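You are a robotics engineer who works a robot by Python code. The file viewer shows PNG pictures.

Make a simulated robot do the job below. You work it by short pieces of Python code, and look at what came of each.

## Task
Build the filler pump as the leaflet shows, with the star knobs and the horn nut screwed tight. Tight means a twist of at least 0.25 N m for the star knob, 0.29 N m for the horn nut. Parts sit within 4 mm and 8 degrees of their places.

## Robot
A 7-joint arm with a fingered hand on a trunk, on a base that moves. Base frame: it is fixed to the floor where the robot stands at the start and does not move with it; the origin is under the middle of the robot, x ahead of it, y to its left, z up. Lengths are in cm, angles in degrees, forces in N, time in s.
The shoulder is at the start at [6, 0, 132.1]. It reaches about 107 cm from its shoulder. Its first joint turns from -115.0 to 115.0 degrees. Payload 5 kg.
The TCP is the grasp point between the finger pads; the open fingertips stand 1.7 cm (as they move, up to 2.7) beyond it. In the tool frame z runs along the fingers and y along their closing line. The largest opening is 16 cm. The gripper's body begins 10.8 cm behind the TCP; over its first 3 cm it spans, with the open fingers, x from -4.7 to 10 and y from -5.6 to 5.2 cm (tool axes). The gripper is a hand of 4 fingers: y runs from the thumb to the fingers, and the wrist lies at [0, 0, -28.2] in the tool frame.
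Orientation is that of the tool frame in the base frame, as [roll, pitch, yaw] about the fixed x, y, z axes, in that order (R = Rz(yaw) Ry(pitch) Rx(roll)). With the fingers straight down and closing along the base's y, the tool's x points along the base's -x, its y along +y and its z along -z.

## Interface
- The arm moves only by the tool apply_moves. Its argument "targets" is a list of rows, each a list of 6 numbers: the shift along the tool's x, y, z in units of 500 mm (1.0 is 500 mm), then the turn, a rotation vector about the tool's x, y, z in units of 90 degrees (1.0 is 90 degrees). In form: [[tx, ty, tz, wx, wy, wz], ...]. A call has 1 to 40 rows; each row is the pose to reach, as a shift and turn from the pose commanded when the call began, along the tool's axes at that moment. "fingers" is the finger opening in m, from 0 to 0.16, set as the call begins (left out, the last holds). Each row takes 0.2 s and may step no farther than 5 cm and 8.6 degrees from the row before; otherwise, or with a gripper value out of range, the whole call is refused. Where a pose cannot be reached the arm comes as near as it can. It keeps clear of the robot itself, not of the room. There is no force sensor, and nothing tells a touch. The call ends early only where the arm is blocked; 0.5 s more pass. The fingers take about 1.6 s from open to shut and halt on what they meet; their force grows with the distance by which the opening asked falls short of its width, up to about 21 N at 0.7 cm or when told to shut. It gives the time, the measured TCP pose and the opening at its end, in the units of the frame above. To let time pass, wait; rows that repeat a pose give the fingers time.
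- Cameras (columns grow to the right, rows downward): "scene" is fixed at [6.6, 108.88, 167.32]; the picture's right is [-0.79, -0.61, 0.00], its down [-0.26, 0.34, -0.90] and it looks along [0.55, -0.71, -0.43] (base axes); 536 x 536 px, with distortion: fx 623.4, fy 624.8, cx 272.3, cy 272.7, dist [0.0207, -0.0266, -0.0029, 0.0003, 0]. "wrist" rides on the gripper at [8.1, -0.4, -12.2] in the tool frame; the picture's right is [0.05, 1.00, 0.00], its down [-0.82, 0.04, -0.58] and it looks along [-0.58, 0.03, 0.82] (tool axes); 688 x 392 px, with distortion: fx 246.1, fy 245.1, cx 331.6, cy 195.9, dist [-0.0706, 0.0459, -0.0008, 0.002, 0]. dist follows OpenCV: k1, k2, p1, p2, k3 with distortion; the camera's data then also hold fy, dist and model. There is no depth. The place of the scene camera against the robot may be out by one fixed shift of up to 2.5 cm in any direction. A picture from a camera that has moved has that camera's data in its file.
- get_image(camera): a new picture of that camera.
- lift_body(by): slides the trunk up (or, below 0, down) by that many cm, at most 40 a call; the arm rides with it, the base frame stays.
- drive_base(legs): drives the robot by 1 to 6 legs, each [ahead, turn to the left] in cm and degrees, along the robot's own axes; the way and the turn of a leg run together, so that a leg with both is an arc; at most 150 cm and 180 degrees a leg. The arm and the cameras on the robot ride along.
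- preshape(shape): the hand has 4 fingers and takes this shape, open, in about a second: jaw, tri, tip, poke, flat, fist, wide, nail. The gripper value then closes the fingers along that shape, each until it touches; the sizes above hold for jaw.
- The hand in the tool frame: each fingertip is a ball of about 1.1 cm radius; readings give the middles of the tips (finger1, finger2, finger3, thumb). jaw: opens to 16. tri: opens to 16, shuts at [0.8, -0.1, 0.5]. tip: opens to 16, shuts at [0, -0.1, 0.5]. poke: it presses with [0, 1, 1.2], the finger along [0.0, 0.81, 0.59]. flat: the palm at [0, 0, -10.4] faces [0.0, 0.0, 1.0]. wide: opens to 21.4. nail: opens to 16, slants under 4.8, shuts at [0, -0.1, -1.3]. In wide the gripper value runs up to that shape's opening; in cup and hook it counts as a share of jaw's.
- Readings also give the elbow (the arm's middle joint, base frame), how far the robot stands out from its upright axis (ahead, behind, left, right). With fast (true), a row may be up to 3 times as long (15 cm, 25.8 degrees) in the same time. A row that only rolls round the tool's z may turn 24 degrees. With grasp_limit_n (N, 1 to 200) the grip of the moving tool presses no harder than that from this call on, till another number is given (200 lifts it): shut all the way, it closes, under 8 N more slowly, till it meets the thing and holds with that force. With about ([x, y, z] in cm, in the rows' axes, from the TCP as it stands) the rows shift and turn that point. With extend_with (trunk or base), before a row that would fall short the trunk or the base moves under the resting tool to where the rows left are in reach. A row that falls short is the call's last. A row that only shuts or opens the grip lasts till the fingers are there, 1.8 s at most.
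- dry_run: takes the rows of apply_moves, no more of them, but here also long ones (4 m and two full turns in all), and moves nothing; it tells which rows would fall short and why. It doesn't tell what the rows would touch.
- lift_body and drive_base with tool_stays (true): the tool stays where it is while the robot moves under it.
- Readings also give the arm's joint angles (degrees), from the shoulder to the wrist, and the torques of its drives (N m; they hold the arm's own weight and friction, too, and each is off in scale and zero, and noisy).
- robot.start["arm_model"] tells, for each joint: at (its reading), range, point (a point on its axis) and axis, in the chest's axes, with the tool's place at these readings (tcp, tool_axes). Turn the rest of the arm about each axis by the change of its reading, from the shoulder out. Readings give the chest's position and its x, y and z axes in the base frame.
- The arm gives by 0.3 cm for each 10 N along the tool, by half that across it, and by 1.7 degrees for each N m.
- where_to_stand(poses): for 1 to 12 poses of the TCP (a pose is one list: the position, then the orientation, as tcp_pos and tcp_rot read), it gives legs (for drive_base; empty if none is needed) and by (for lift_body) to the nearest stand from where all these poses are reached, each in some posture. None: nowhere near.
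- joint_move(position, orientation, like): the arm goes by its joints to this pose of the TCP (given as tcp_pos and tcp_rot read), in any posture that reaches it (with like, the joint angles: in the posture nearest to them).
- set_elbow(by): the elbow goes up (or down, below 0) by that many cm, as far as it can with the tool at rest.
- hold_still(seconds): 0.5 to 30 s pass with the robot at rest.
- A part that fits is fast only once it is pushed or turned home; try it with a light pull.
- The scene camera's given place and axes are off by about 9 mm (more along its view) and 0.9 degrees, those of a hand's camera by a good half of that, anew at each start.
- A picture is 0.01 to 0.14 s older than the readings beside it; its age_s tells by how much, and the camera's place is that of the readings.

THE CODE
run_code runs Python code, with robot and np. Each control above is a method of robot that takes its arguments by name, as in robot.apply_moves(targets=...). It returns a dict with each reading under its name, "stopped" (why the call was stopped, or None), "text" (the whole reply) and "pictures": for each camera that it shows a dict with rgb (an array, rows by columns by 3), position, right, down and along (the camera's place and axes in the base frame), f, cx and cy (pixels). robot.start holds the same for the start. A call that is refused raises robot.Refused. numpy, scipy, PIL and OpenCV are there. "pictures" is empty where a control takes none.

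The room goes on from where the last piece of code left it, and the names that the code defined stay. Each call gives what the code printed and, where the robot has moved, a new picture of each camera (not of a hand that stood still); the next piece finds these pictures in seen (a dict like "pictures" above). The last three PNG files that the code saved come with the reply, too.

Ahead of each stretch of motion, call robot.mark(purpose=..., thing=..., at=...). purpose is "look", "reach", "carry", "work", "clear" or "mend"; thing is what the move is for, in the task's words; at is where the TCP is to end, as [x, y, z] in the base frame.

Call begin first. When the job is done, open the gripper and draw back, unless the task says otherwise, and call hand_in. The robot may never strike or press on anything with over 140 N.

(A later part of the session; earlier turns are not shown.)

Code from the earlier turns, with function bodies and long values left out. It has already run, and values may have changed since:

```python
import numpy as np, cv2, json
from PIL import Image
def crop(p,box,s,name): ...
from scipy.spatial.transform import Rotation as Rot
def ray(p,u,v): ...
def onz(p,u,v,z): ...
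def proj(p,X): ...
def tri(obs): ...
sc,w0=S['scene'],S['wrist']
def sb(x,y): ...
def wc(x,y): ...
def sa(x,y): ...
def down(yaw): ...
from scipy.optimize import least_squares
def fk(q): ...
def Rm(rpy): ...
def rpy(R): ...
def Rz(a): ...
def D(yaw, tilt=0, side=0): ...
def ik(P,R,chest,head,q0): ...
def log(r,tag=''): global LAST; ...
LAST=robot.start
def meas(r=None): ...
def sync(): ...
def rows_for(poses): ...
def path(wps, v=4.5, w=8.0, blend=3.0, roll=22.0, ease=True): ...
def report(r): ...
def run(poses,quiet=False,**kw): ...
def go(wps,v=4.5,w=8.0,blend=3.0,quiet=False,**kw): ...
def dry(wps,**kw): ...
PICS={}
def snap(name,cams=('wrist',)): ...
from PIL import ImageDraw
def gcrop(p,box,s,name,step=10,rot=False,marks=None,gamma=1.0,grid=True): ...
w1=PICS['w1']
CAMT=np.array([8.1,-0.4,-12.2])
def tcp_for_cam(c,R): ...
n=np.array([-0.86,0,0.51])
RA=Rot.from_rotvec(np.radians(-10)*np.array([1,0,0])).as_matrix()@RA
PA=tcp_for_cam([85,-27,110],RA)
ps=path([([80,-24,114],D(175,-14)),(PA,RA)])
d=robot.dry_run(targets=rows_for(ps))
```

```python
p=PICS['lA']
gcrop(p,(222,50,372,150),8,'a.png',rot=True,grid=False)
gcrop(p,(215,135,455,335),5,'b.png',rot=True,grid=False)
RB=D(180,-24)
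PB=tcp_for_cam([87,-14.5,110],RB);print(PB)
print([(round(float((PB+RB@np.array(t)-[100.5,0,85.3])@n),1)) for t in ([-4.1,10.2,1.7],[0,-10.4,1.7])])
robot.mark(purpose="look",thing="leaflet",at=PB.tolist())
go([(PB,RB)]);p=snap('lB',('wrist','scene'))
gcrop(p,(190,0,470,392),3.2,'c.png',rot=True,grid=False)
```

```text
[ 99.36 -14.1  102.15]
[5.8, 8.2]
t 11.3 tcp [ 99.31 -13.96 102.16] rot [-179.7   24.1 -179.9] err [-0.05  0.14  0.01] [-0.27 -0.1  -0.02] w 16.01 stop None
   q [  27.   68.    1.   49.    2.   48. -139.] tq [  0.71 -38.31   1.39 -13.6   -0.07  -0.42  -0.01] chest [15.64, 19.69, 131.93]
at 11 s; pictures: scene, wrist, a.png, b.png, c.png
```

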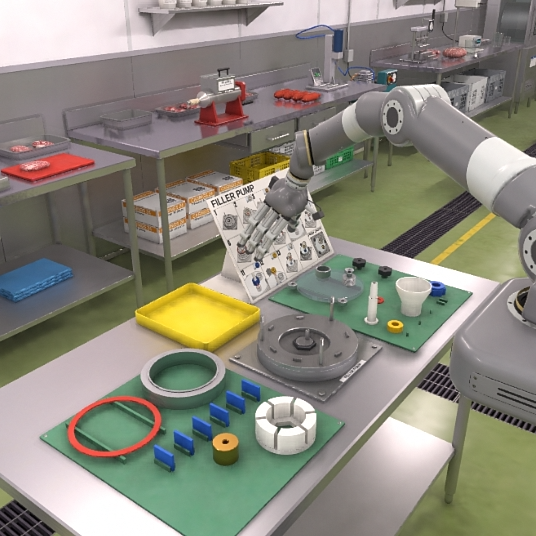

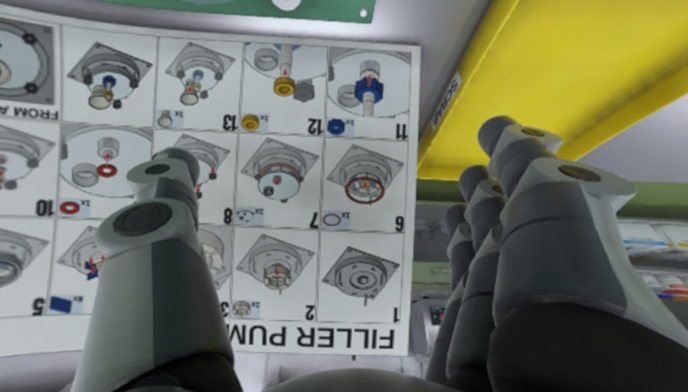

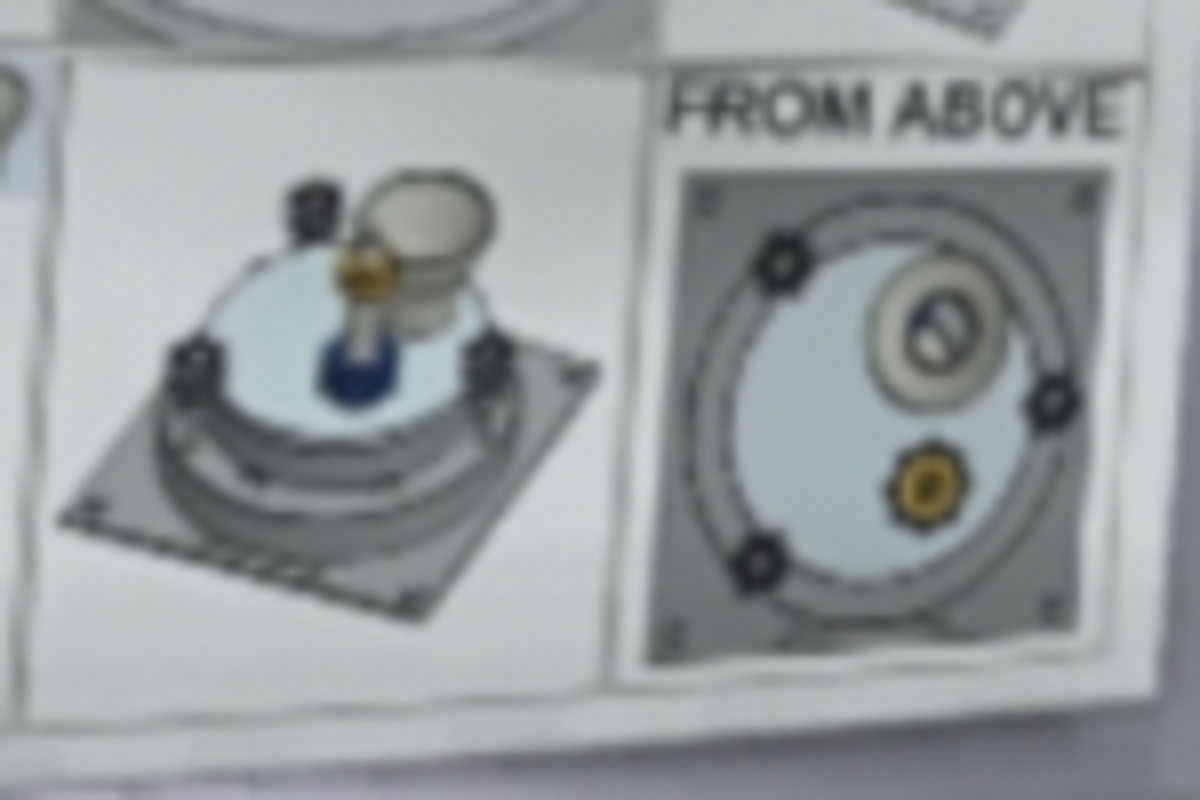

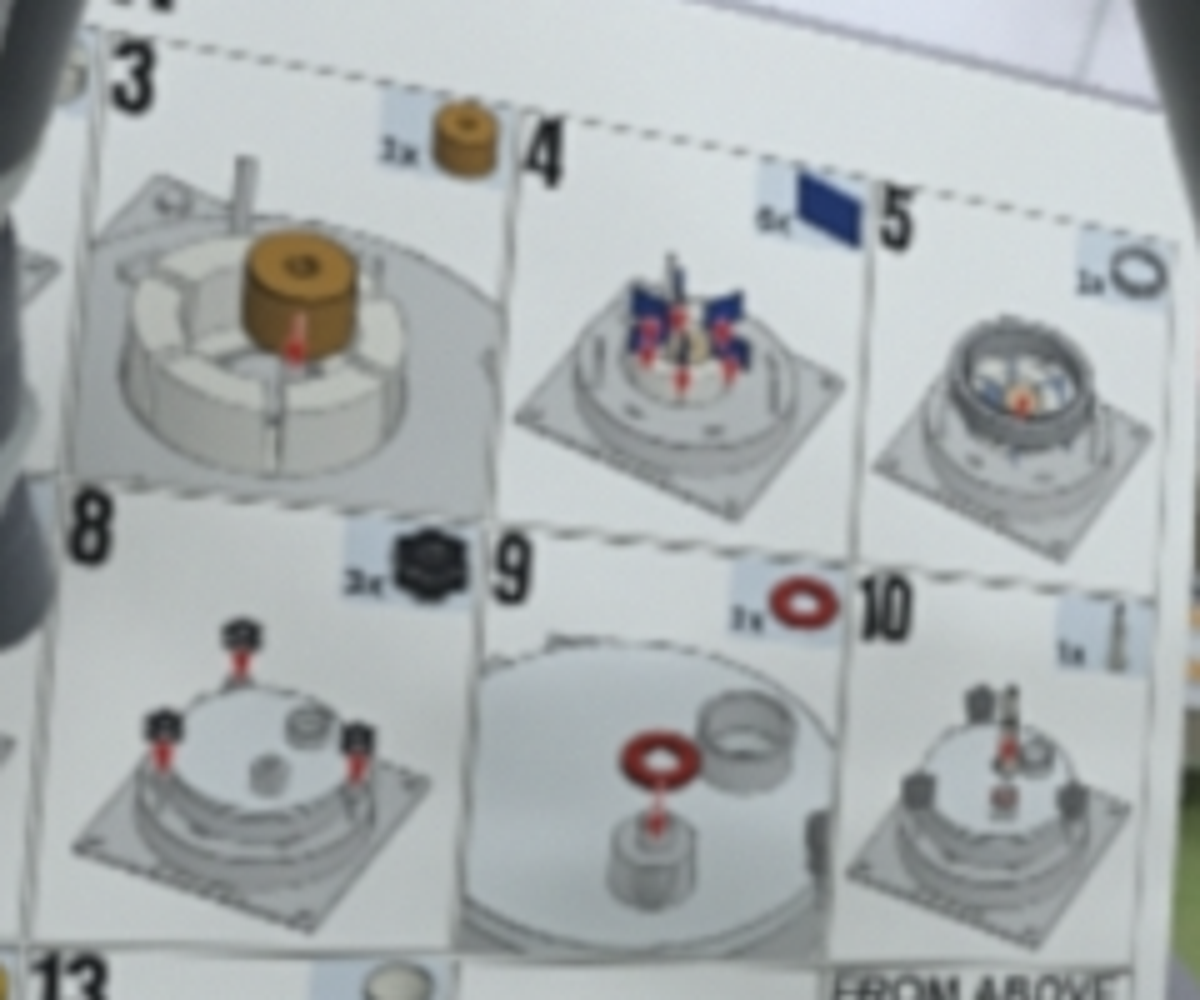

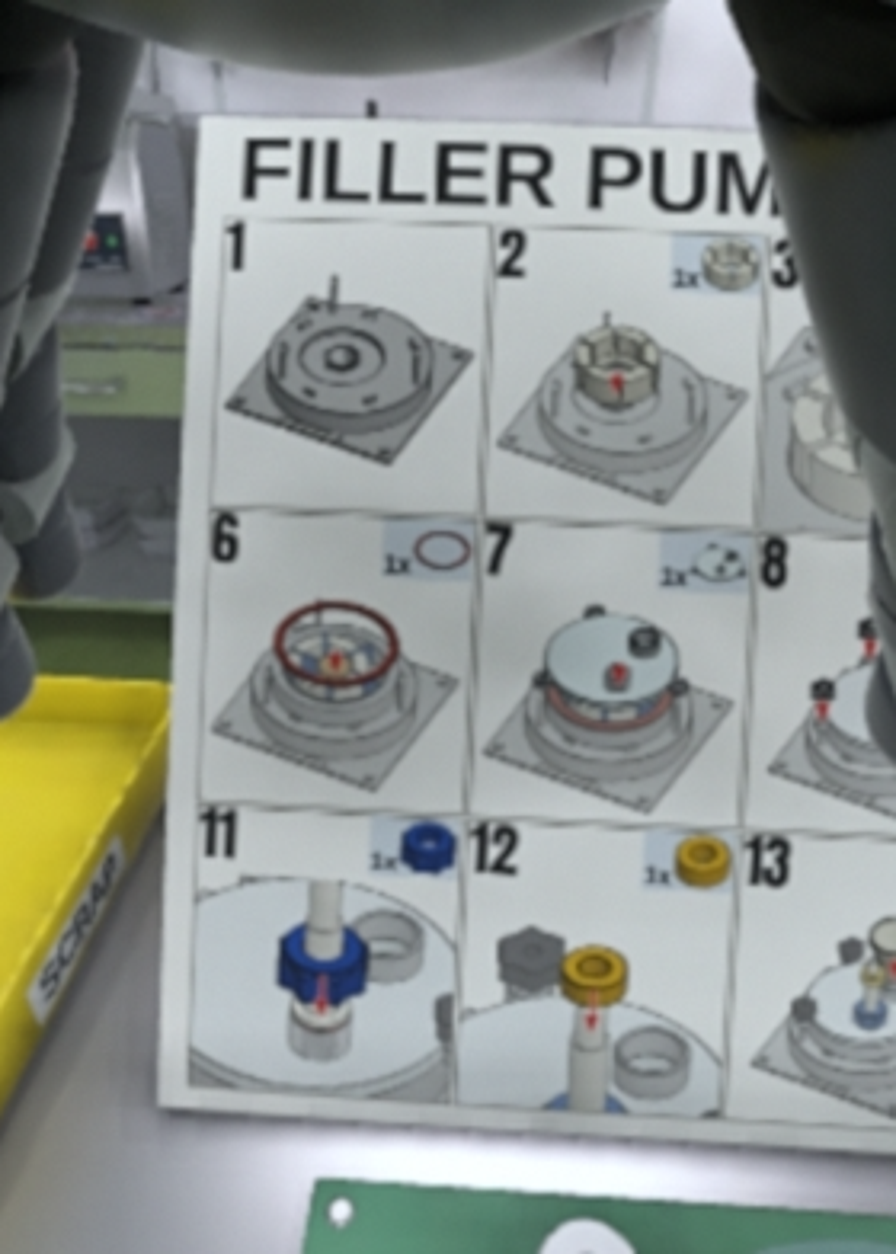

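```python
robot.mark(purpose="reach",thing="rotor (passing over the pump)",at=[75,4,104])
go([([88,-6,106],D(180,-8)),([75,4,104],D(180,10))]);p=snap('p1',('wrist','scene'))
gcrop(p,(190,20,500,320),4,'a.png',20)
```

```text
t 13.4 tcp [ 75.02   4.09 104.11] rot [-179.8   -9.6 -179.7] err [0.02 0.09 0.11] [-0.2  -0.4   0.33] w 16.01 stop None
   q [   8.   44.   -8.   92.  -13.   63. -125.] tq [  1.09 -30.5   -1.14 -10.54  -0.48   0.19  -0.04] chest [15.59, 19.65, 132.04]
at 13 s; pictures: scene, wrist, a.png
```

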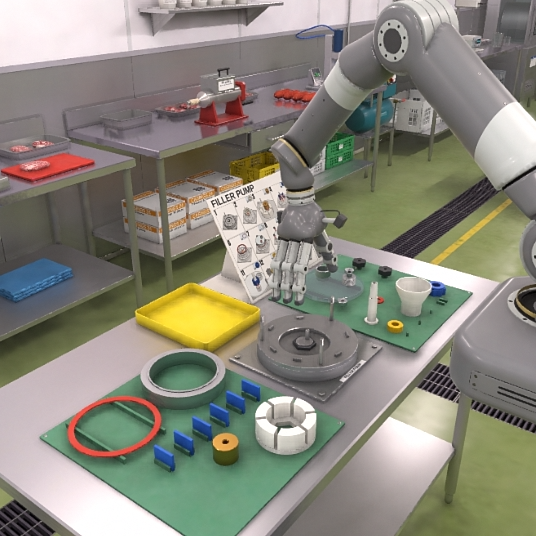

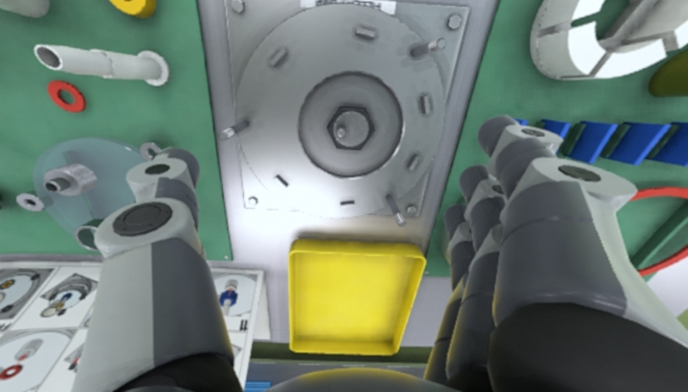

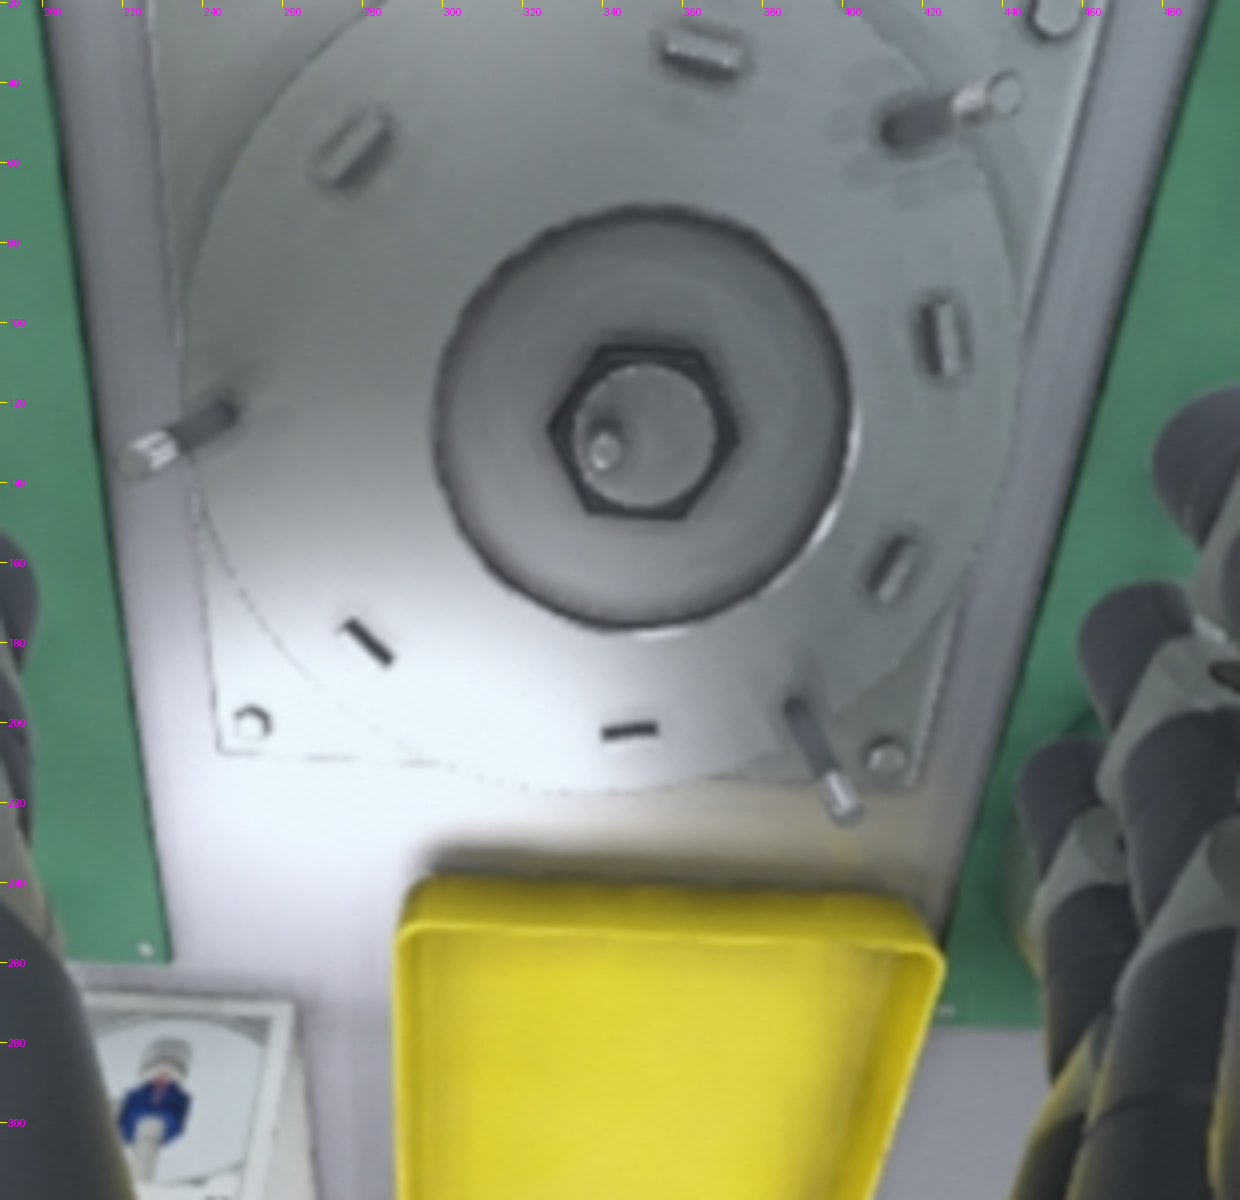

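```python
robot.mark(purpose="reach",thing="rotor",at=[62.5,30,101])
go([([62.5,30,101],D(90))],fingers=0.135);p=snap('r1',('wrist','scene'))
print(LAST['fingertips'])
gcrop(p,(190,0,500,320),3.8,'a.png',20)
```

```text
t 16.2 tcp [ 62.54  29.95 100.73] rot [179.9   0.2  90. ] err [ 0.04 -0.05 -0.27] [-0.2 -0.1  0. ] w 13.31 stop None
   q [-40.  34. -28. 126.  25.  31. -23.] tq [  0.47 -23.17  -2.53  -7.53  -0.41  -0.03  -0.03] chest [15.62, 19.62, 132.04]
[[3.07, 7.86, 0.58], [0.01, 7.73, 0.66], [-3.01, 7.77, 0.65], [0.05, -8.02, 0.45]]
at 16 s; pictures: scene, wrist, a.png
```

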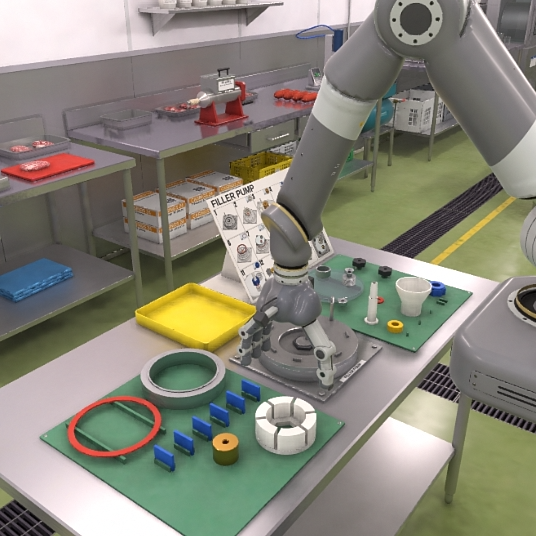

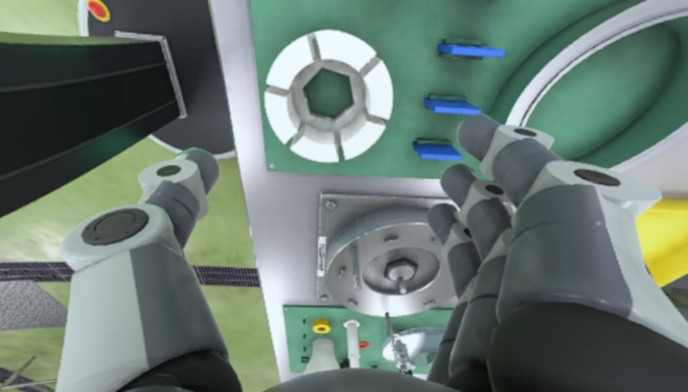

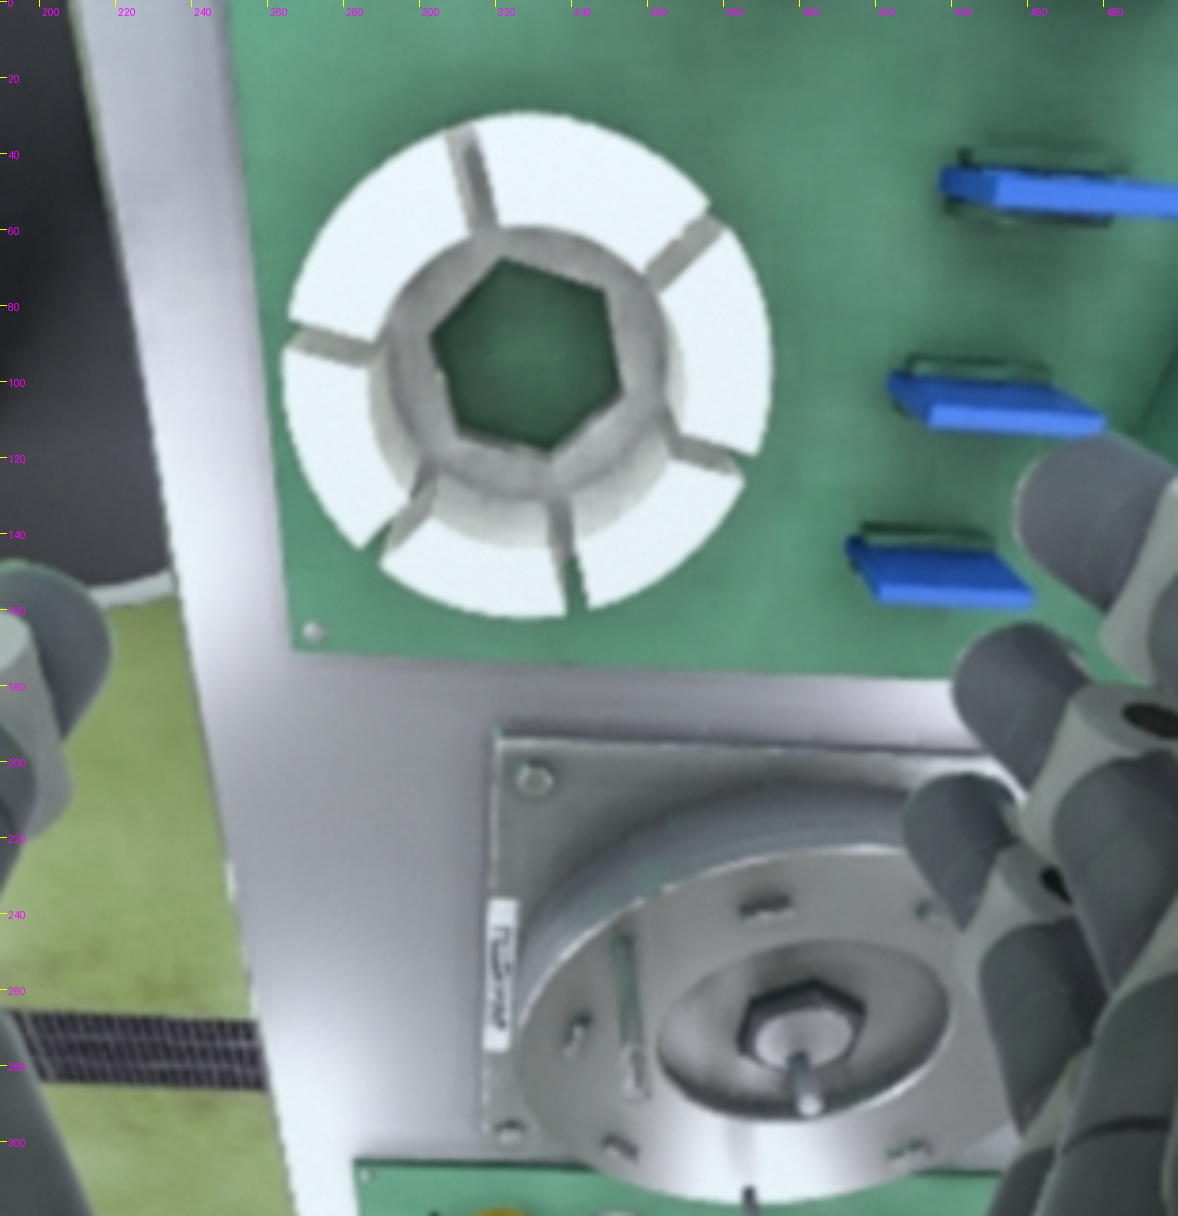

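```python
for k,p in PICS.items():
    if k.endswith('_s'): continue
    t,R=p['tcp'];Rc=np.stack([p['right'],p['down'],p['along']],1)
    print(k,R.T@(p['position']-t),np.degrees(Rot.from_matrix(R.T@Rc).as_euler('xyz')))
def sphere_outline(p,C,r,n=60):
    o=np.array(p['position']);d=C-o;L=np.linalg.norm(d);d=d/L
    a=np.cross(d,p['down']);a/=np.linalg.norm(a);b=np.cross(d,a)
    th=np.linspace(0,2*np.pi,n,endpoint=False);rr=r*np.sqrt(1-(r/L)**2)
    return proj(p,C-d*r*r/L+rr*(np.outer(np.cos(th),a)+np.outer(np.sin(th),b)))
def tipmarks(p,r=1.1):
    t,R=p['tcp'];return [sphere_outline(p,t+R@np.array(x),r) for x in p['tips']]
p=PICS['r1'];gcrop(p,(150,100,530,260),4,'a.png',20,marks=tipmarks(p))
p=PICS['p1'];gcrop(p,(150,100,530,260),4,'b.png',20,marks=tipmarks(p))
```

```text
w0 [  8.27  -0.42 -11.94] [-35.39  -0.    87.15]
w1 [  8.26  -0.47 -12.15] [-35.35   0.03  86.92]
lA [  8.1   -0.44 -12.1 ] [-35.26   0.04  87.14]
lB [  8.32  -0.41 -12.07] [-35.25   0.    87.14]
p1 [  8.14  -0.42 -12.31] [-35.27  -0.06  86.96]
r1 [  7.94  -0.53 -12.31] [-35.36  -0.03  87.02]
at 16 s; pictures: a.png, b.png
```

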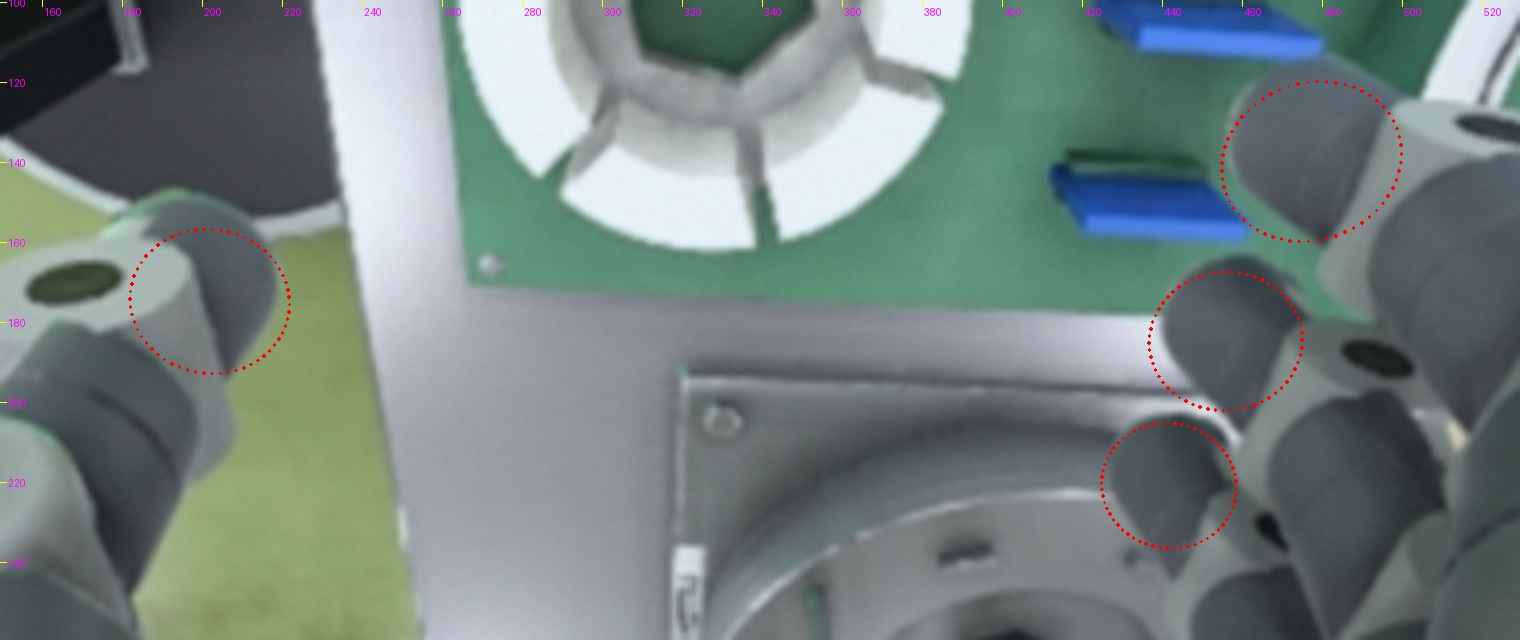

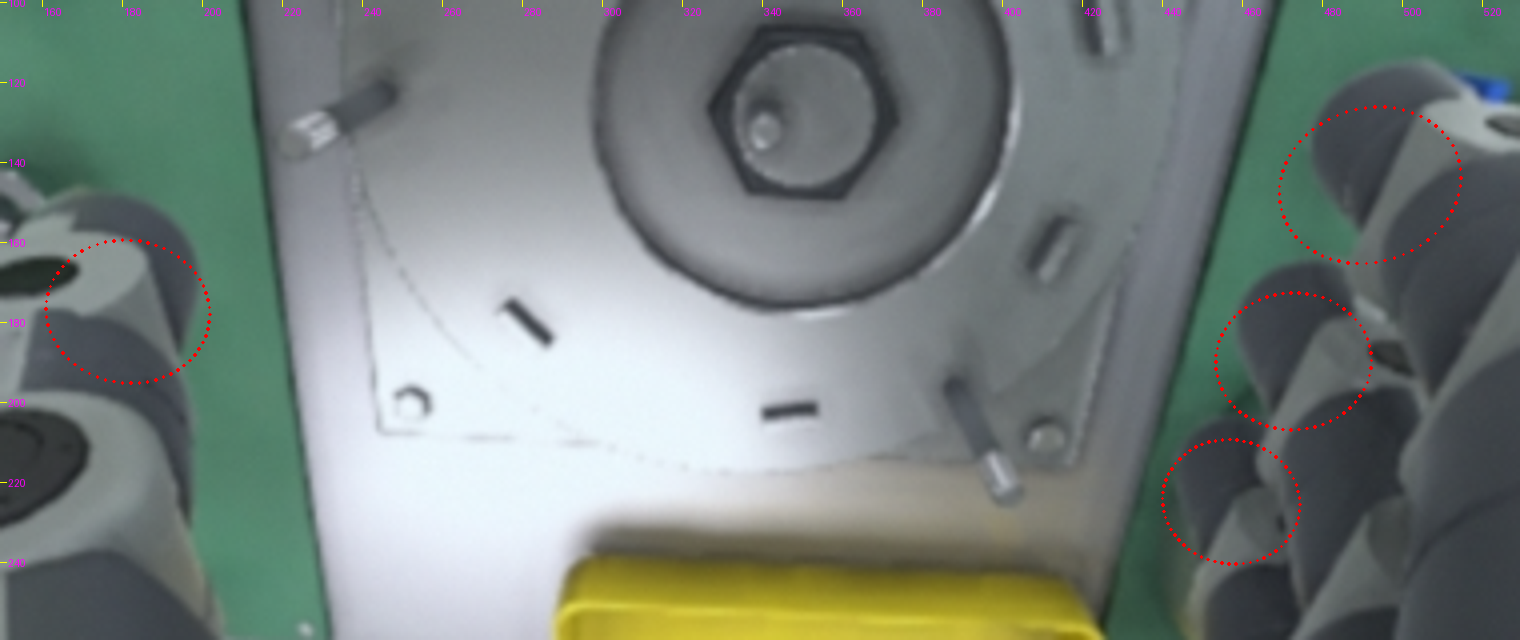

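```python
def avgpic(cam,n=6):
    return np.mean([robot.get_image(camera=cam)['pictures'][cam]['rgb'].astype(np.float32) for _ in range(n)],0).round().astype(np.uint8)
PICS['sc']=dict(sc)
p1,r1=PICS['p1'],PICS['r1']
LM={}
def guess(n,obs,z=None):
    LM[n]=tri(obs)[0] if z is None else onz(*obs[0],z)
guess('sR1',[(w0,244.2,144),(w1,112.5,53.7)])
guess('sR2',[(w0,417,153),(w1,327,64),(r1,286.2,309)])
guess('sR3',[(w0,380.7,278.3),(p1,225.7,256.7),(PICS['lB'],363.2,12.7)])
guess('sR4',[(w0,265,274.5),(PICS['lA'],221.5,41)])
guess('sL1',[(w1,523,75),(r1,272.2,165.7)])
guess('sL3',[(p1,426,272.3)],85.4)
guess('b1',[(w1,354.3,111.5),(r1,324,297.5),(w0,432.5,186.5)])
guess('b2',[(w1,476,117.5),(r1,330,204.5),(p1,453.3,22.5)])
guess('b3',[(w1,438.5,213),(p1,411,209)])
guess('b4',[(w1,344.7,208.5),(p1,252.3,200.3)])
guess('pin',[(p1,340.5,131.7),(r1,402.7,290)])
guess('st2',[(p1,440.5,42.7),(r1,357,286),(w1,468.5,156)])
guess('st1',[(p1,223.5,135),(w0,435.3,254.5),(w1,358,191.5)])
guess('st3',[(p1,401.3,222.5),(w1,439.3,228.5)])
for k,v in LM.items():print(k,v)
def sheet(items,name,h=12,s=8,cols=8,cams=None):
    # items: (pic name, label, u, v)
    W=2*h*s;rows=-(-len(items)//cols);im=Image.new('RGB',(cols*(W+4),rows*(W+4)))
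    for i,(k,lab,u,v) in enumerate(items):
        M=np.array([[s,0,W/2-.5-s*u],[0,s,W/2-.5-s*v]],float)
        a=cv2.warpAffine(PICS[k]['rgb'],M,(W,W),flags=cv2.INTER_CUBIC).astype(float)
        lo,hi=np.percentile(a,0.2),np.percentile(a,99.9);a=np.clip((a-lo)/max(hi-lo,40)*255,0,255).astype(np.uint8)
        t=Image.fromarray(a);d=ImageDraw.Draw(t);c=W/2-.5
        for x0,y0,x1,y1 in ((c-30,c,c-5,c),(c+5,c,c+30,c),(c,c-30,c,c-5),(c,c+5,c,c+30)): d.line([x0,y0,x1,y1],fill=(255,0,0))
        d.text((2,2),f'{k} {lab} {u:.1f},{v:.1f}',fill=(255,255,0));im.paste(t,((i%cols)*(W+4),(i//cols)*(W+4)))
    im.save(name)
OBS={ # (pic,landmark):(u,v)
('w0','sR1'):(244.2,144),('w1','sR1'):(112.5,53.7),('sc','sR1'):(468.8,292),
('w0','sR2'):(417,153),('w1','sR2'):(327,64),('r1','sR2'):(286.2,309),('sc','sR2'):(413.4,348),
('w0','sR3'):(380.7,278.3),('p1','sR3'):(225.7,256.7),('lB','sR3'):(363.2,12.7),('w1','sR3'):(320.5,240.5),('sc','sR3'):(272.3,297.8),
('w0','sR4'):(265,274.5),('lA','sR4'):(221.5,41),('sc','sR4'):(339.8,254.8),
('w1','sL1'):(523,75),('r1','sL1'):(272.2,165.7),('sc','sL1'):(338.7,422.5),('p1','sL3'):(426,272.3),('sc','sL4'):(45,435.5),
('w1','b1'):(354.3,111.5),('r1','b1'):(324,297.5),('w0','b1'):(432.5,186.5),('p1','b1'):(238,6),('sc','b1'):(373.8,346),
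('w1','b2'):(476,117.5),('r1','b2'):(330,204.5),('p1','b2'):(453.3,22.5),('sc','b2'):(321.3,392.7),
('w1','b3'):(438.5,213),('p1','b3'):(411,209),('sc','b3'):(237,356.3),
('w1','b4'):(344.7,208.5),('p1','b4'):(252.3,200.3),('w0','b4'):(408,255),
('p1','pin'):(340.5,131.7),('r1','pin'):(402.7,290),('sc','pin'):(307.2,329.5),
('p1','st2'):(440.5,42.7),('r1','st2'):(357,286),('w1','st2'):(468.5,156),('sc','st2'):(321.6,338),
('p1','st1'):(223.5,135),('w0','st1'):(435.3,254.5),('w1','st1'):(358,191.5),('sc','st1'):(332.1,297),
('p1','st3'):(401.3,222.5),('w1','st3'):(439.3,228.5),('sc','st3'):(262.2,315.5)}
it=[(k,l,*uv) for (k,l),uv in OBS.items()]
sheet(it[:20],'a.png',10,10,7);sheet(it[20:],'b.png',10,10,7)
```

```text
sR1 [ 54.6  -47.26  85.43]
sR2 [ 54.88 -11.97  85.22]
sR3 [ 96.57 -12.22  85.46]
sR4 [ 96.86 -47.55  84.92]
sL1 [55.06 22.29 84.87]
sL3 [98.38 21.97 85.4 ]
b1 [62.68 -6.6  85.51]
b2 [62.64 16.74 85.44]
b3 [86.58 16.93 84.56]
b4 [85.66 -6.78 85.48]
pin [74.35  5.1  91.16]
st2 [66.11 11.99 95.32]
st1 [74.09 -5.76 95.2 ]
st3 [83.24 12.48 94.07]
at 16 s; pictures: a.png, b.png
```

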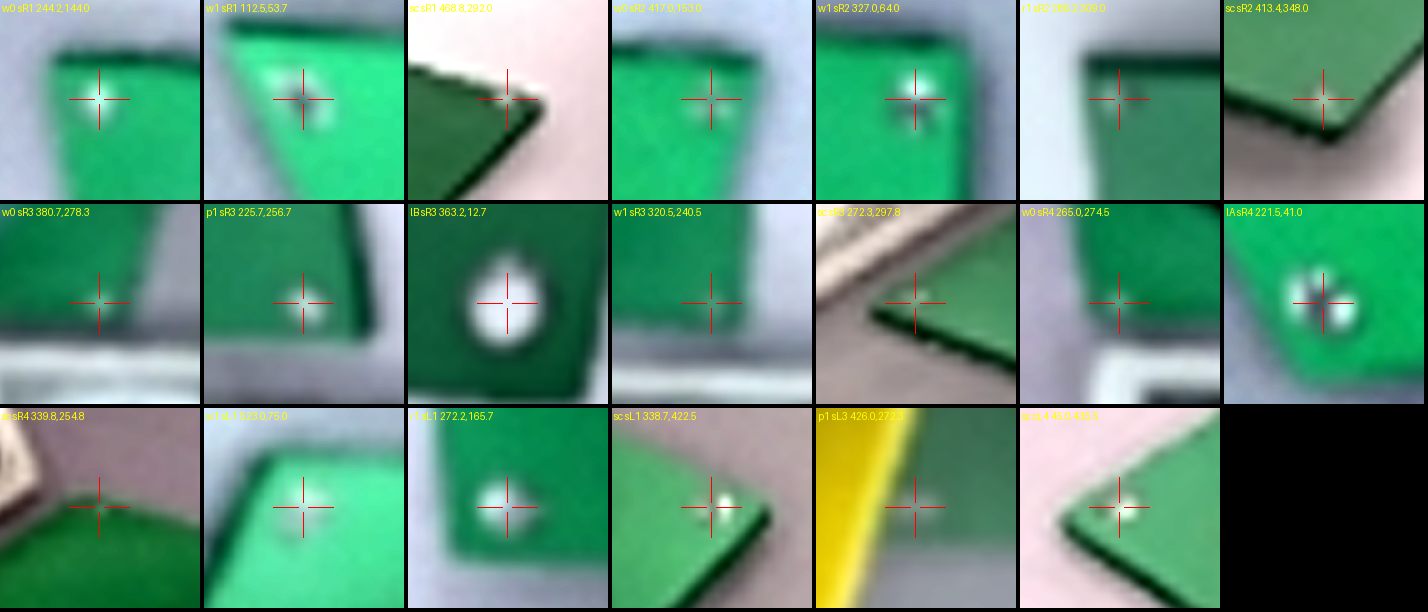

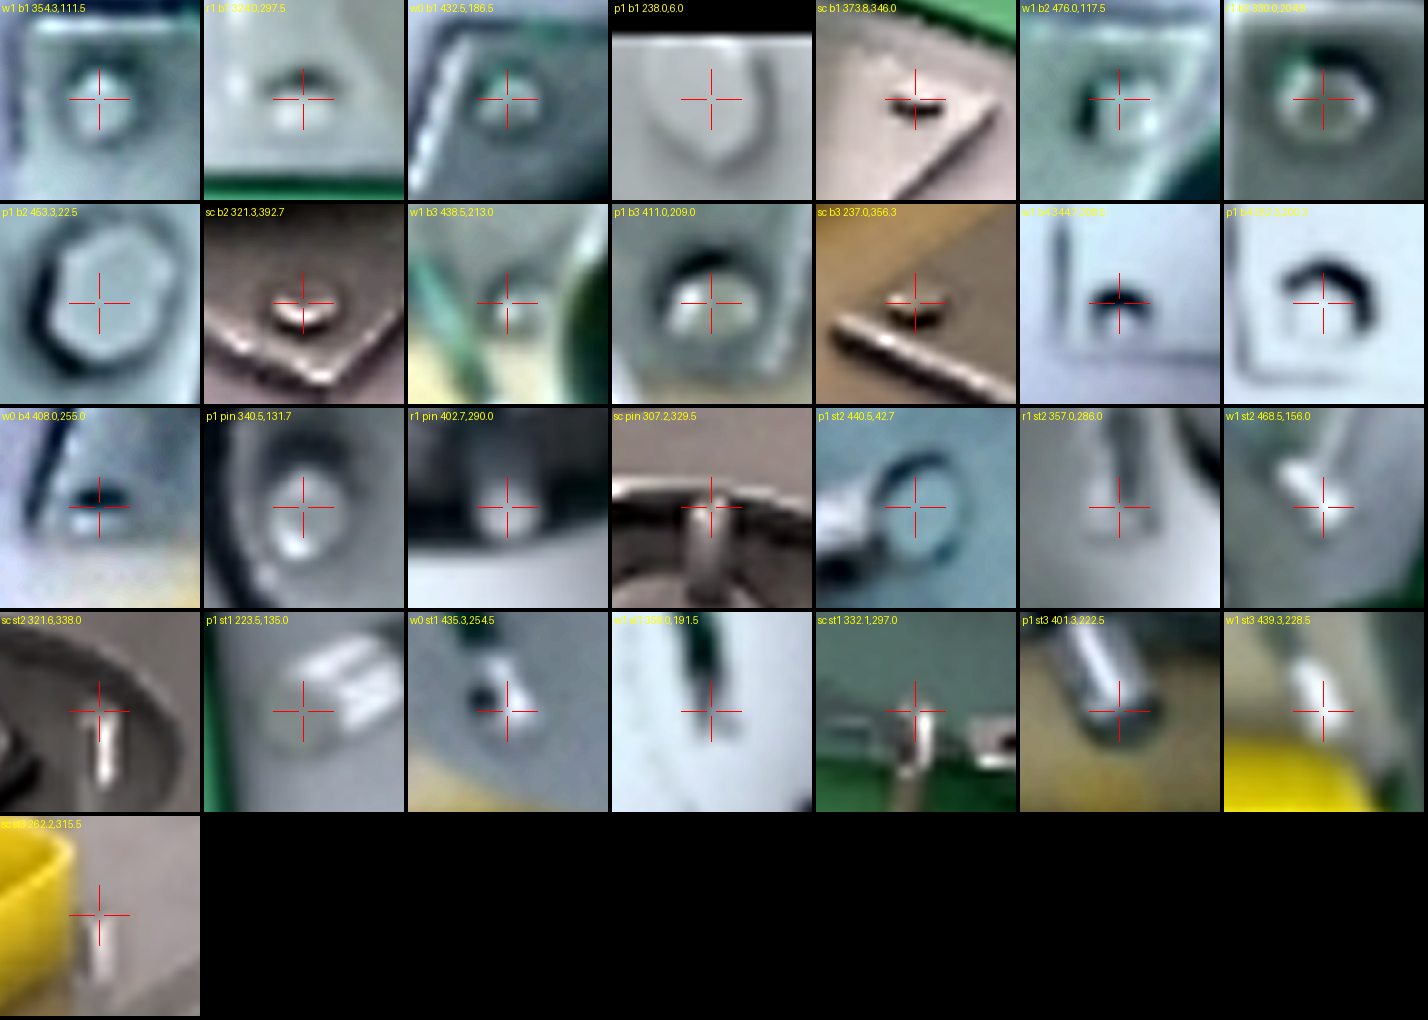

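```python
def adj(k,l,du,dv): u,v=OBS[(k,l)];OBS[(k,l)]=(u+du,v+dv)
adj('w1','sR2',0,-.2);adj('p1','sR3',.3,.3);adj('lB','sR3',-.2,.4);adj('sc','sR3',.2,-.4);adj('r1','sL1',-.2,-.1);adj('sc','sL1',.5,0);adj('w1','sL1',-.2,0)
adj('w1','b1',0,.4);adj('r1','b1',0,.7);adj('w0','b1',0,.3);adj('p1','b1',-.4,-1.2);adj('sc','b1',0,-.8);adj('w1','b2',1.2,.6);adj('r1','b2',.3,.7);adj('p1','b2',1.,-.8);adj('sc','b2',0,-.3)
adj('w1','b3',1.2,.7);adj('p1','b3',.3,.7);adj('sc','b3',0,-.6);adj('w1','b4',0,1.6);adj('p1','b4',-.2,.9);adj('w0','b4',-.1,1.2)
adj('p1','pin',.1,.5);adj('r1','pin',0,.6);adj('sc','pin',0,-.4);adj('p1','st2',.6,0);adj('r1','st2',-.3,.8);adj('sc','st2',.2,.2);adj('p1','st1',-.3,.6);adj('p1','st3',.3,.6);adj('w0','st1',.6,.3);adj('w1','st1',.6,1.)
OBS.update({('w0','hornT'):(389.8,240.3),('w1','hornT'):(291,167.8),('p1','hornT'):(47,56.5),('sc','hornT'):(374,282.3),
('w0','yelT'):(387,185.8),('w1','yelT'):(297,109.6),('sc','yelT'):(394.9,323.3),
('w1','camT'):(614,150.5),('sc','camT'):(225.2,441.2),
('w1','seal'):(247,157.5),('p1','seal'):(66.5,96),
('w0','lugA'):(370.5,241.4),('w1','lugA'):(292.3,187.2),('sc','lugA'):(341.8,299.8),
('w0','lugB'):(302,260),('w1','lugB'):(219.5,213.3),('p1','lugB'):(29.5,201.5),
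('w0','lugC'):(362,280),('w1','lugC'):(295,240.8),('sc','lugC'):(292.2,283.5),
('w0','lfBL'):(399.3,283.3),('w1','lfBL'):(343.3,248.3),('p1','lfBL'):(263.3,269.8),('lB','lfBL'):(420.3,45.5),('sc','lfBL'):(251.8,303.2),
('w0','lfBR'):(262.7,279.3),('lA','lfBR'):(226.8,62),
('w1','lfTL'):(343.3,379.7),('lB','lfTL'):(407.3,355),('sc','lfTL'):(205.6,199.3)})
CT0=np.array([8.1,-0.4,-12.2]);CR0=Rot.from_euler('xyz',[-35.3,0,87.05],degrees=True).as_matrix()
def toolpose(p):
    # blend of the TCP reading and the camera's own reading
    t,R=p['tcp'];Rc=np.stack([p['right'],p['down'],p['along']],1)
    U,_,Vt=np.linalg.svd(Rc);Rc=U@Vt
    R2=Rc@CR0.T;Rb=Rot.from_matrix([R,R2]).mean().as_matrix()
    t2=p['position']-Rb@CT0
    return 0.6*t+0.4*t2,Rb
def rv(x): return Rot.from_rotvec(np.radians(x)).as_matrix()
def mkcam(p,t,Rc):
    q=dict(p);q['position']=np.array(t);q['right'],q['down'],q['along']=Rc.T;return q
def wcam(p,he,e=np.zeros(6)):
    t,R=toolpose(p);t=t+e[:3];R=rv(e[3:])@R
    q=mkcam(p,t+R@(CT0+he[:3]),R@rv(he[3:])@CR0);q['tool']=(t,R);return q
def scam(p,se):
    Rc=np.stack([sc['right'],sc['down'],sc['along']],1);U,_,Vt=np.linalg.svd(Rc)
    return mkcam(p,sc['position']+se[:3],rv(se[3:])@U@Vt)
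SIG={}
def BA(verbose=True):
    global HE,SE,PE
    names=sorted({l for k,l in OBS if sum(1 for k2,l2 in OBS if l2==l)>1})
    views=sorted({k for k,l in OBS if k!='sc'})
    for l in names:
        if l not in LM: LM[l]=tri([(PICS[k],*uv) for (k,l2),uv in OBS.items() if l2==l])[0]
    x0=np.r_[HE,SE,np.zeros(6*len(views)),np.ravel([LM[l] for l in names])]
    byv={k:[(names.index(l),uv,SIG.get((k,l),0.5)) for (k2,l),uv in OBS.items() if k2==k and l in names] for k in views+['sc']}
    def f(x,full=False):
        he,se=x[:6],x[6:12];E=x[12:12+6*len(views)].reshape(-1,6);X=x[12+6*len(views):].reshape(-1,3)
        r=[he[:3]/.35,he[3:]/.35,se[:3]/1.6,se[3:]/.6,(E[:,:3]/.06).ravel(),(E[:,3:]/.08).ravel()];det={}
        for i,k in enumerate(views+['sc']):
            c=scam(sc,se) if k=='sc' else wcam(PICS[k],he,E[i])
            idx=[a for a,b,s in byv[k]];e=proj(c,X[idx])-np.array([b for a,b,s in byv[k]])
            z=e/np.array([s for a,b,s in byv[k]])[:,None]
            r.append((z/(1+(z/2.5)**2)**.25).ravel())
            for a,ee in zip(idx,e): det[(k,names[a])]=ee
        zs=[X[names.index(l),2] for l in names if l[:2] in('sR','sL')];r.append((np.array(zs)-np.mean(zs))/.03)
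        zs=[X[names.index(l),2] for l in ('b1','b2','b3','b4')];r.append((np.array(zs)-np.mean(zs))/.02)
        zs=[X[names.index(l),2] for l in ('st1','st2','st3')];r.append((np.array(zs)-np.mean(zs))/.02)
        return det if full else np.concatenate(r)
    s=least_squares(f,x0);x=s.x
    HE,SE=x[:6],x[6:12];PE={k:e for k,e in zip(views,x[12:12+6*len(views)].reshape(-1,6))}
    for l,X in zip(names,x[12+6*len(views):].reshape(-1,3)): LM[l]=X
    sd=np.sqrt(np.diag(np.linalg.inv(s.jac.T@s.jac)))
    print('HE',HE,'+-',sd[:6]);print('SE',SE,'+-',sd[6:12]);det=f(x,True)
    print('rms',np.sqrt(np.mean(np.square(list(det.values())))),[(k,e.round(1).tolist()) for k,e in det.items() if np.abs(e).max()>1.0])
    if verbose:
        for k in views: print(k,PE[k])
        for l in names: print(l,LM[l])
HE=np.zeros(6);SE=np.zeros(6);BA()
def C(k):
    if k=='sc' or k.endswith('_s'): return scam(PICS[k],SE)
    return wcam(PICS[k],HE,PE.get(k,np.zeros(6)))
```

```text
HE [-0.64 -0.16  0.04 -0.35 -0.03 -0.39] +- [0.09 0.11 0.18 0.12 0.1  0.09]
SE [ 0.91  0.02 -0.72  0.27  0.41 -0.86] +- [0.36 0.32 0.44 0.13 0.13 0.12]
rms 0.271169319514123 [(('w1', 'st2'), [1.1, 0.2])]
lA [-0.    0.01 -0.    0.    0.   -0.  ]
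lB [-0.   -0.03  0.04  0.01 -0.01 -0.01]
p1 [-0.02  0.02 -0.07  0.01 -0.03  0.04]
r1 [ 0.    0.01 -0.    0.01 -0.01 -0.01]
w0 [ 0.01  0.    0.   -0.    0.   -0.  ]
w1 [ 0.01  0.    0.04 -0.01  0.03  0.01]
b1 [63.15 -6.37 86.06]
b2 [63.12 16.7  86.07]
b3 [86.3  16.68 86.07]
b4 [86.21 -6.41 86.07]
camT [67.28 42.92 89.05]
hornT [ 69.64 -16.89  96.56]
lfBL [99.67 -5.78 85.48]
lfBR [ 99.66 -47.89  85.49]
lfTL [114.87  -5.69 111.51]
lugA [ 79.15 -18.18  87.8 ]
lugB [ 87.11 -35.47  87.78]
lugC [ 95.28 -18.23  87.73]
pin [74.66  5.11 91.61]
sL1 [55.47 22.14 85.48]
sR1 [ 55.51 -46.95  85.48]
sR2 [ 55.47 -11.74  85.48]
sR3 [ 97.29 -11.82  85.48]
sR4 [ 97.26 -47.05  85.48]
seal [ 73.49 -27.57  85.72]
st1 [74.68 -5.42 95.71]
st2 [66.51 11.96 95.71]
st3 [82.72 11.9  95.71]
yelT [ 62.95 -16.84  86.97]
at 16 s; pictures: none, as the robot has not moved
```

```python
from scipy.ndimage import map_coordinates,gaussian_filter
def chan(p,mode):
    a=p['rgb'].astype(float);R,G,B=a[...,0],a[...,1],a[...,2];s=R+G+B+30
    return {'lum':(R+G+B)/3,'r':R,'green':(G-(R+B)/2)/s*600,'red':(R-G)/s*400,'blue':(B-(R+G)/2)/s*400,'yel':((R+G)/2-B)/s*400,'rg':R-G,'br':B-R,'rb':R-B}[mode]
def circ(c,r,a0=0,a1=360,n=None):
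    n=n or max(6,int((a1-a0)/5));th=np.radians(np.linspace(a0,a1,n,endpoint=(a1-a0<360)))
    return np.array(c,float)+r*np.stack([np.cos(th),np.sin(th),0*th],1)
def seg(a,b,n=8,m=0.12):
    t=np.linspace(m,1-m,n)[:,None];return np.array(a,float)*(1-t)+np.array(b,float)*t
def edgefit(x0,curves,rng=(4,2.5,1.5),prior=None,show=None,thr=3,verbose=True,s=5):
    # curves: (cam, fn(x)->pts, channel, sign) sign: +1 brighter to the curve's outer (right-hand) side, 0 any, 2 dark line, 3 bright line
    x=np.array(x0,float);chs=[gaussian_filter(chan(c[0],c[2]),0.5) for c in curves]
    for rg in rng:
        data=[]
        for (cam,fn,mode,sg),ch in zip(curves,chs):
            uv=proj(cam,fn(x));t=np.gradient(uv,axis=0);t/=np.linalg.norm(t,axis=1)[:,None]+1e-9;nn=np.stack([-t[:,1],t[:,0]],1)
            ss=np.arange(-rg,rg+.01,.1)
            def smp(o):
                Q=uv[:,None,:]+nn[:,None,:]*(ss[None,:,None]+o)
                return np.mean([map_coordinates(ch,[Q[...,1]+k*t[:,1:2],Q[...,0]+k*t[:,0:1]],order=3,mode='nearest') for k in (-.7,0,.7)],0)
            if sg in(2,3): g=(smp(1.5)+smp(-1.5)-2*smp(0))/2*(1 if sg==2 else -1)
            else:
                g=smp(.5)-smp(-.5);g=np.abs(g) if sg==0 else g*sg
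            j=g.argmax(1);gm=g.max(1);H,W=ch.shape
            ok=(gm>thr)&(j>0)&(j<len(ss)-1)&(uv[:,0]>2)&(uv[:,0]<W-3)&(uv[:,1]>2)&(uv[:,1]<H-3)
            if 'mask' in cam: ok&=~cam['mask'][np.clip(uv[:,1].astype(int),0,H-1),np.clip(uv[:,0].astype(int),0,W-1)]
            data.append((uv+nn*ss[j][:,None],nn,ok))
        def f(x):
            r=[(((proj(c[0],c[1](x))-d[0])*d[1]).sum(1))[d[2]] for c,d in zip(curves,data)]
            if prior is not None: r.append((x-np.array(x0))/np.array(prior)*0.3)
            return np.concatenate(r)
        sol=least_squares(f,x,loss='cauchy',f_scale=0.4);x=sol.x
    if verbose: print('fit',x.round(3).tolist(),'n',[int(d[2].sum()) for d in data],'med',np.median(np.abs(sol.fun)).round(2))
    if show:
        cams=[];[cams.append(c[0]) for c in curves if not any(c[0] is k for k in cams)];ims=[]
        for cam in cams:
            mk=[(proj(cam,c[1](x)),(255,0,0)) for c in curves if c[0] is cam]+[(d[0][d[2]],(0,255,255)) for c,d in zip(curves,data) if c[0] is cam]
            A=np.concatenate([m[0] for m in mk]);lo=np.maximum(A.min(0)-10,0).astype(int);hi=np.minimum(A.max(0)+10,cam['rgb'].shape[1::-1]).astype(int)
            sz=min(8,(1500 if len(cams)==1 else 750)/max(hi-lo),1000/(hi-lo)[1])
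            gcrop(cam,(*lo,*hi),sz,'/tmp/t.png',20,marks=mk[::-1]);ims.append(Image.open('/tmp/t.png').copy())
        tile(ims,show)
    return x
def tile(ims,name,cols=2):
    w=max(i.width for i in ims);h=max(i.height for i in ims);cols=min(cols,len(ims));im=Image.new('RGB',(w*cols,h*-(-len(ims)//cols)))
    for k,i in enumerate(ims): im.paste(i,((k%cols)*w,(k//cols)*h))
    im.save(name)
cr,cp,cw,cs=C('r1'),C('p1'),C('w1'),C('sc')
print(onz(cr,328,95,89.3),onz(cr,264,97,89.3),onz(cr,287,97,89.3),onz(cs,*sa(1022,345),89.3))
xr=edgefit([62.9,30.5,89.3,5.1,3.3],[(cr,lambda x:circ(x[:3],x[3]),'r',0),(cr,lambda x:circ(x[:3],x[4]),'lum',0),
 (cs,lambda x:circ(x[:3],x[3],170,400),'r',0),(cs,lambda x:circ(x[:3],x[4]),'lum',0),(cp,lambda x:circ(x[:3],x[3],-60,60),'r',0)],show='a.png',rng=(5,3,1.5))
xp=edgefit([74.7,6.2,89.5,5.3],[(c,lambda x:circ(x[:3],x[3]),'lum',0) for c in (cp,cr,cw,cs)],show='b.png',rng=(5,3,1.5))
```

```text
[62.06 31.95 89.3 ] [56.16 31.48 89.3 ] [58.29 31.58 89.3 ] [62.52 30.8  89.3 ]
fit [62.317, 30.532, 89.247, 5.679, 3.472] n [26, 49, 29, 46, 8] med 0.58
fit [74.646, 6.286, 89.178, 5.919] n [72, 71, 72, 70] med 0.3
at 16 s; pictures: a.png, t.png, b.png
```

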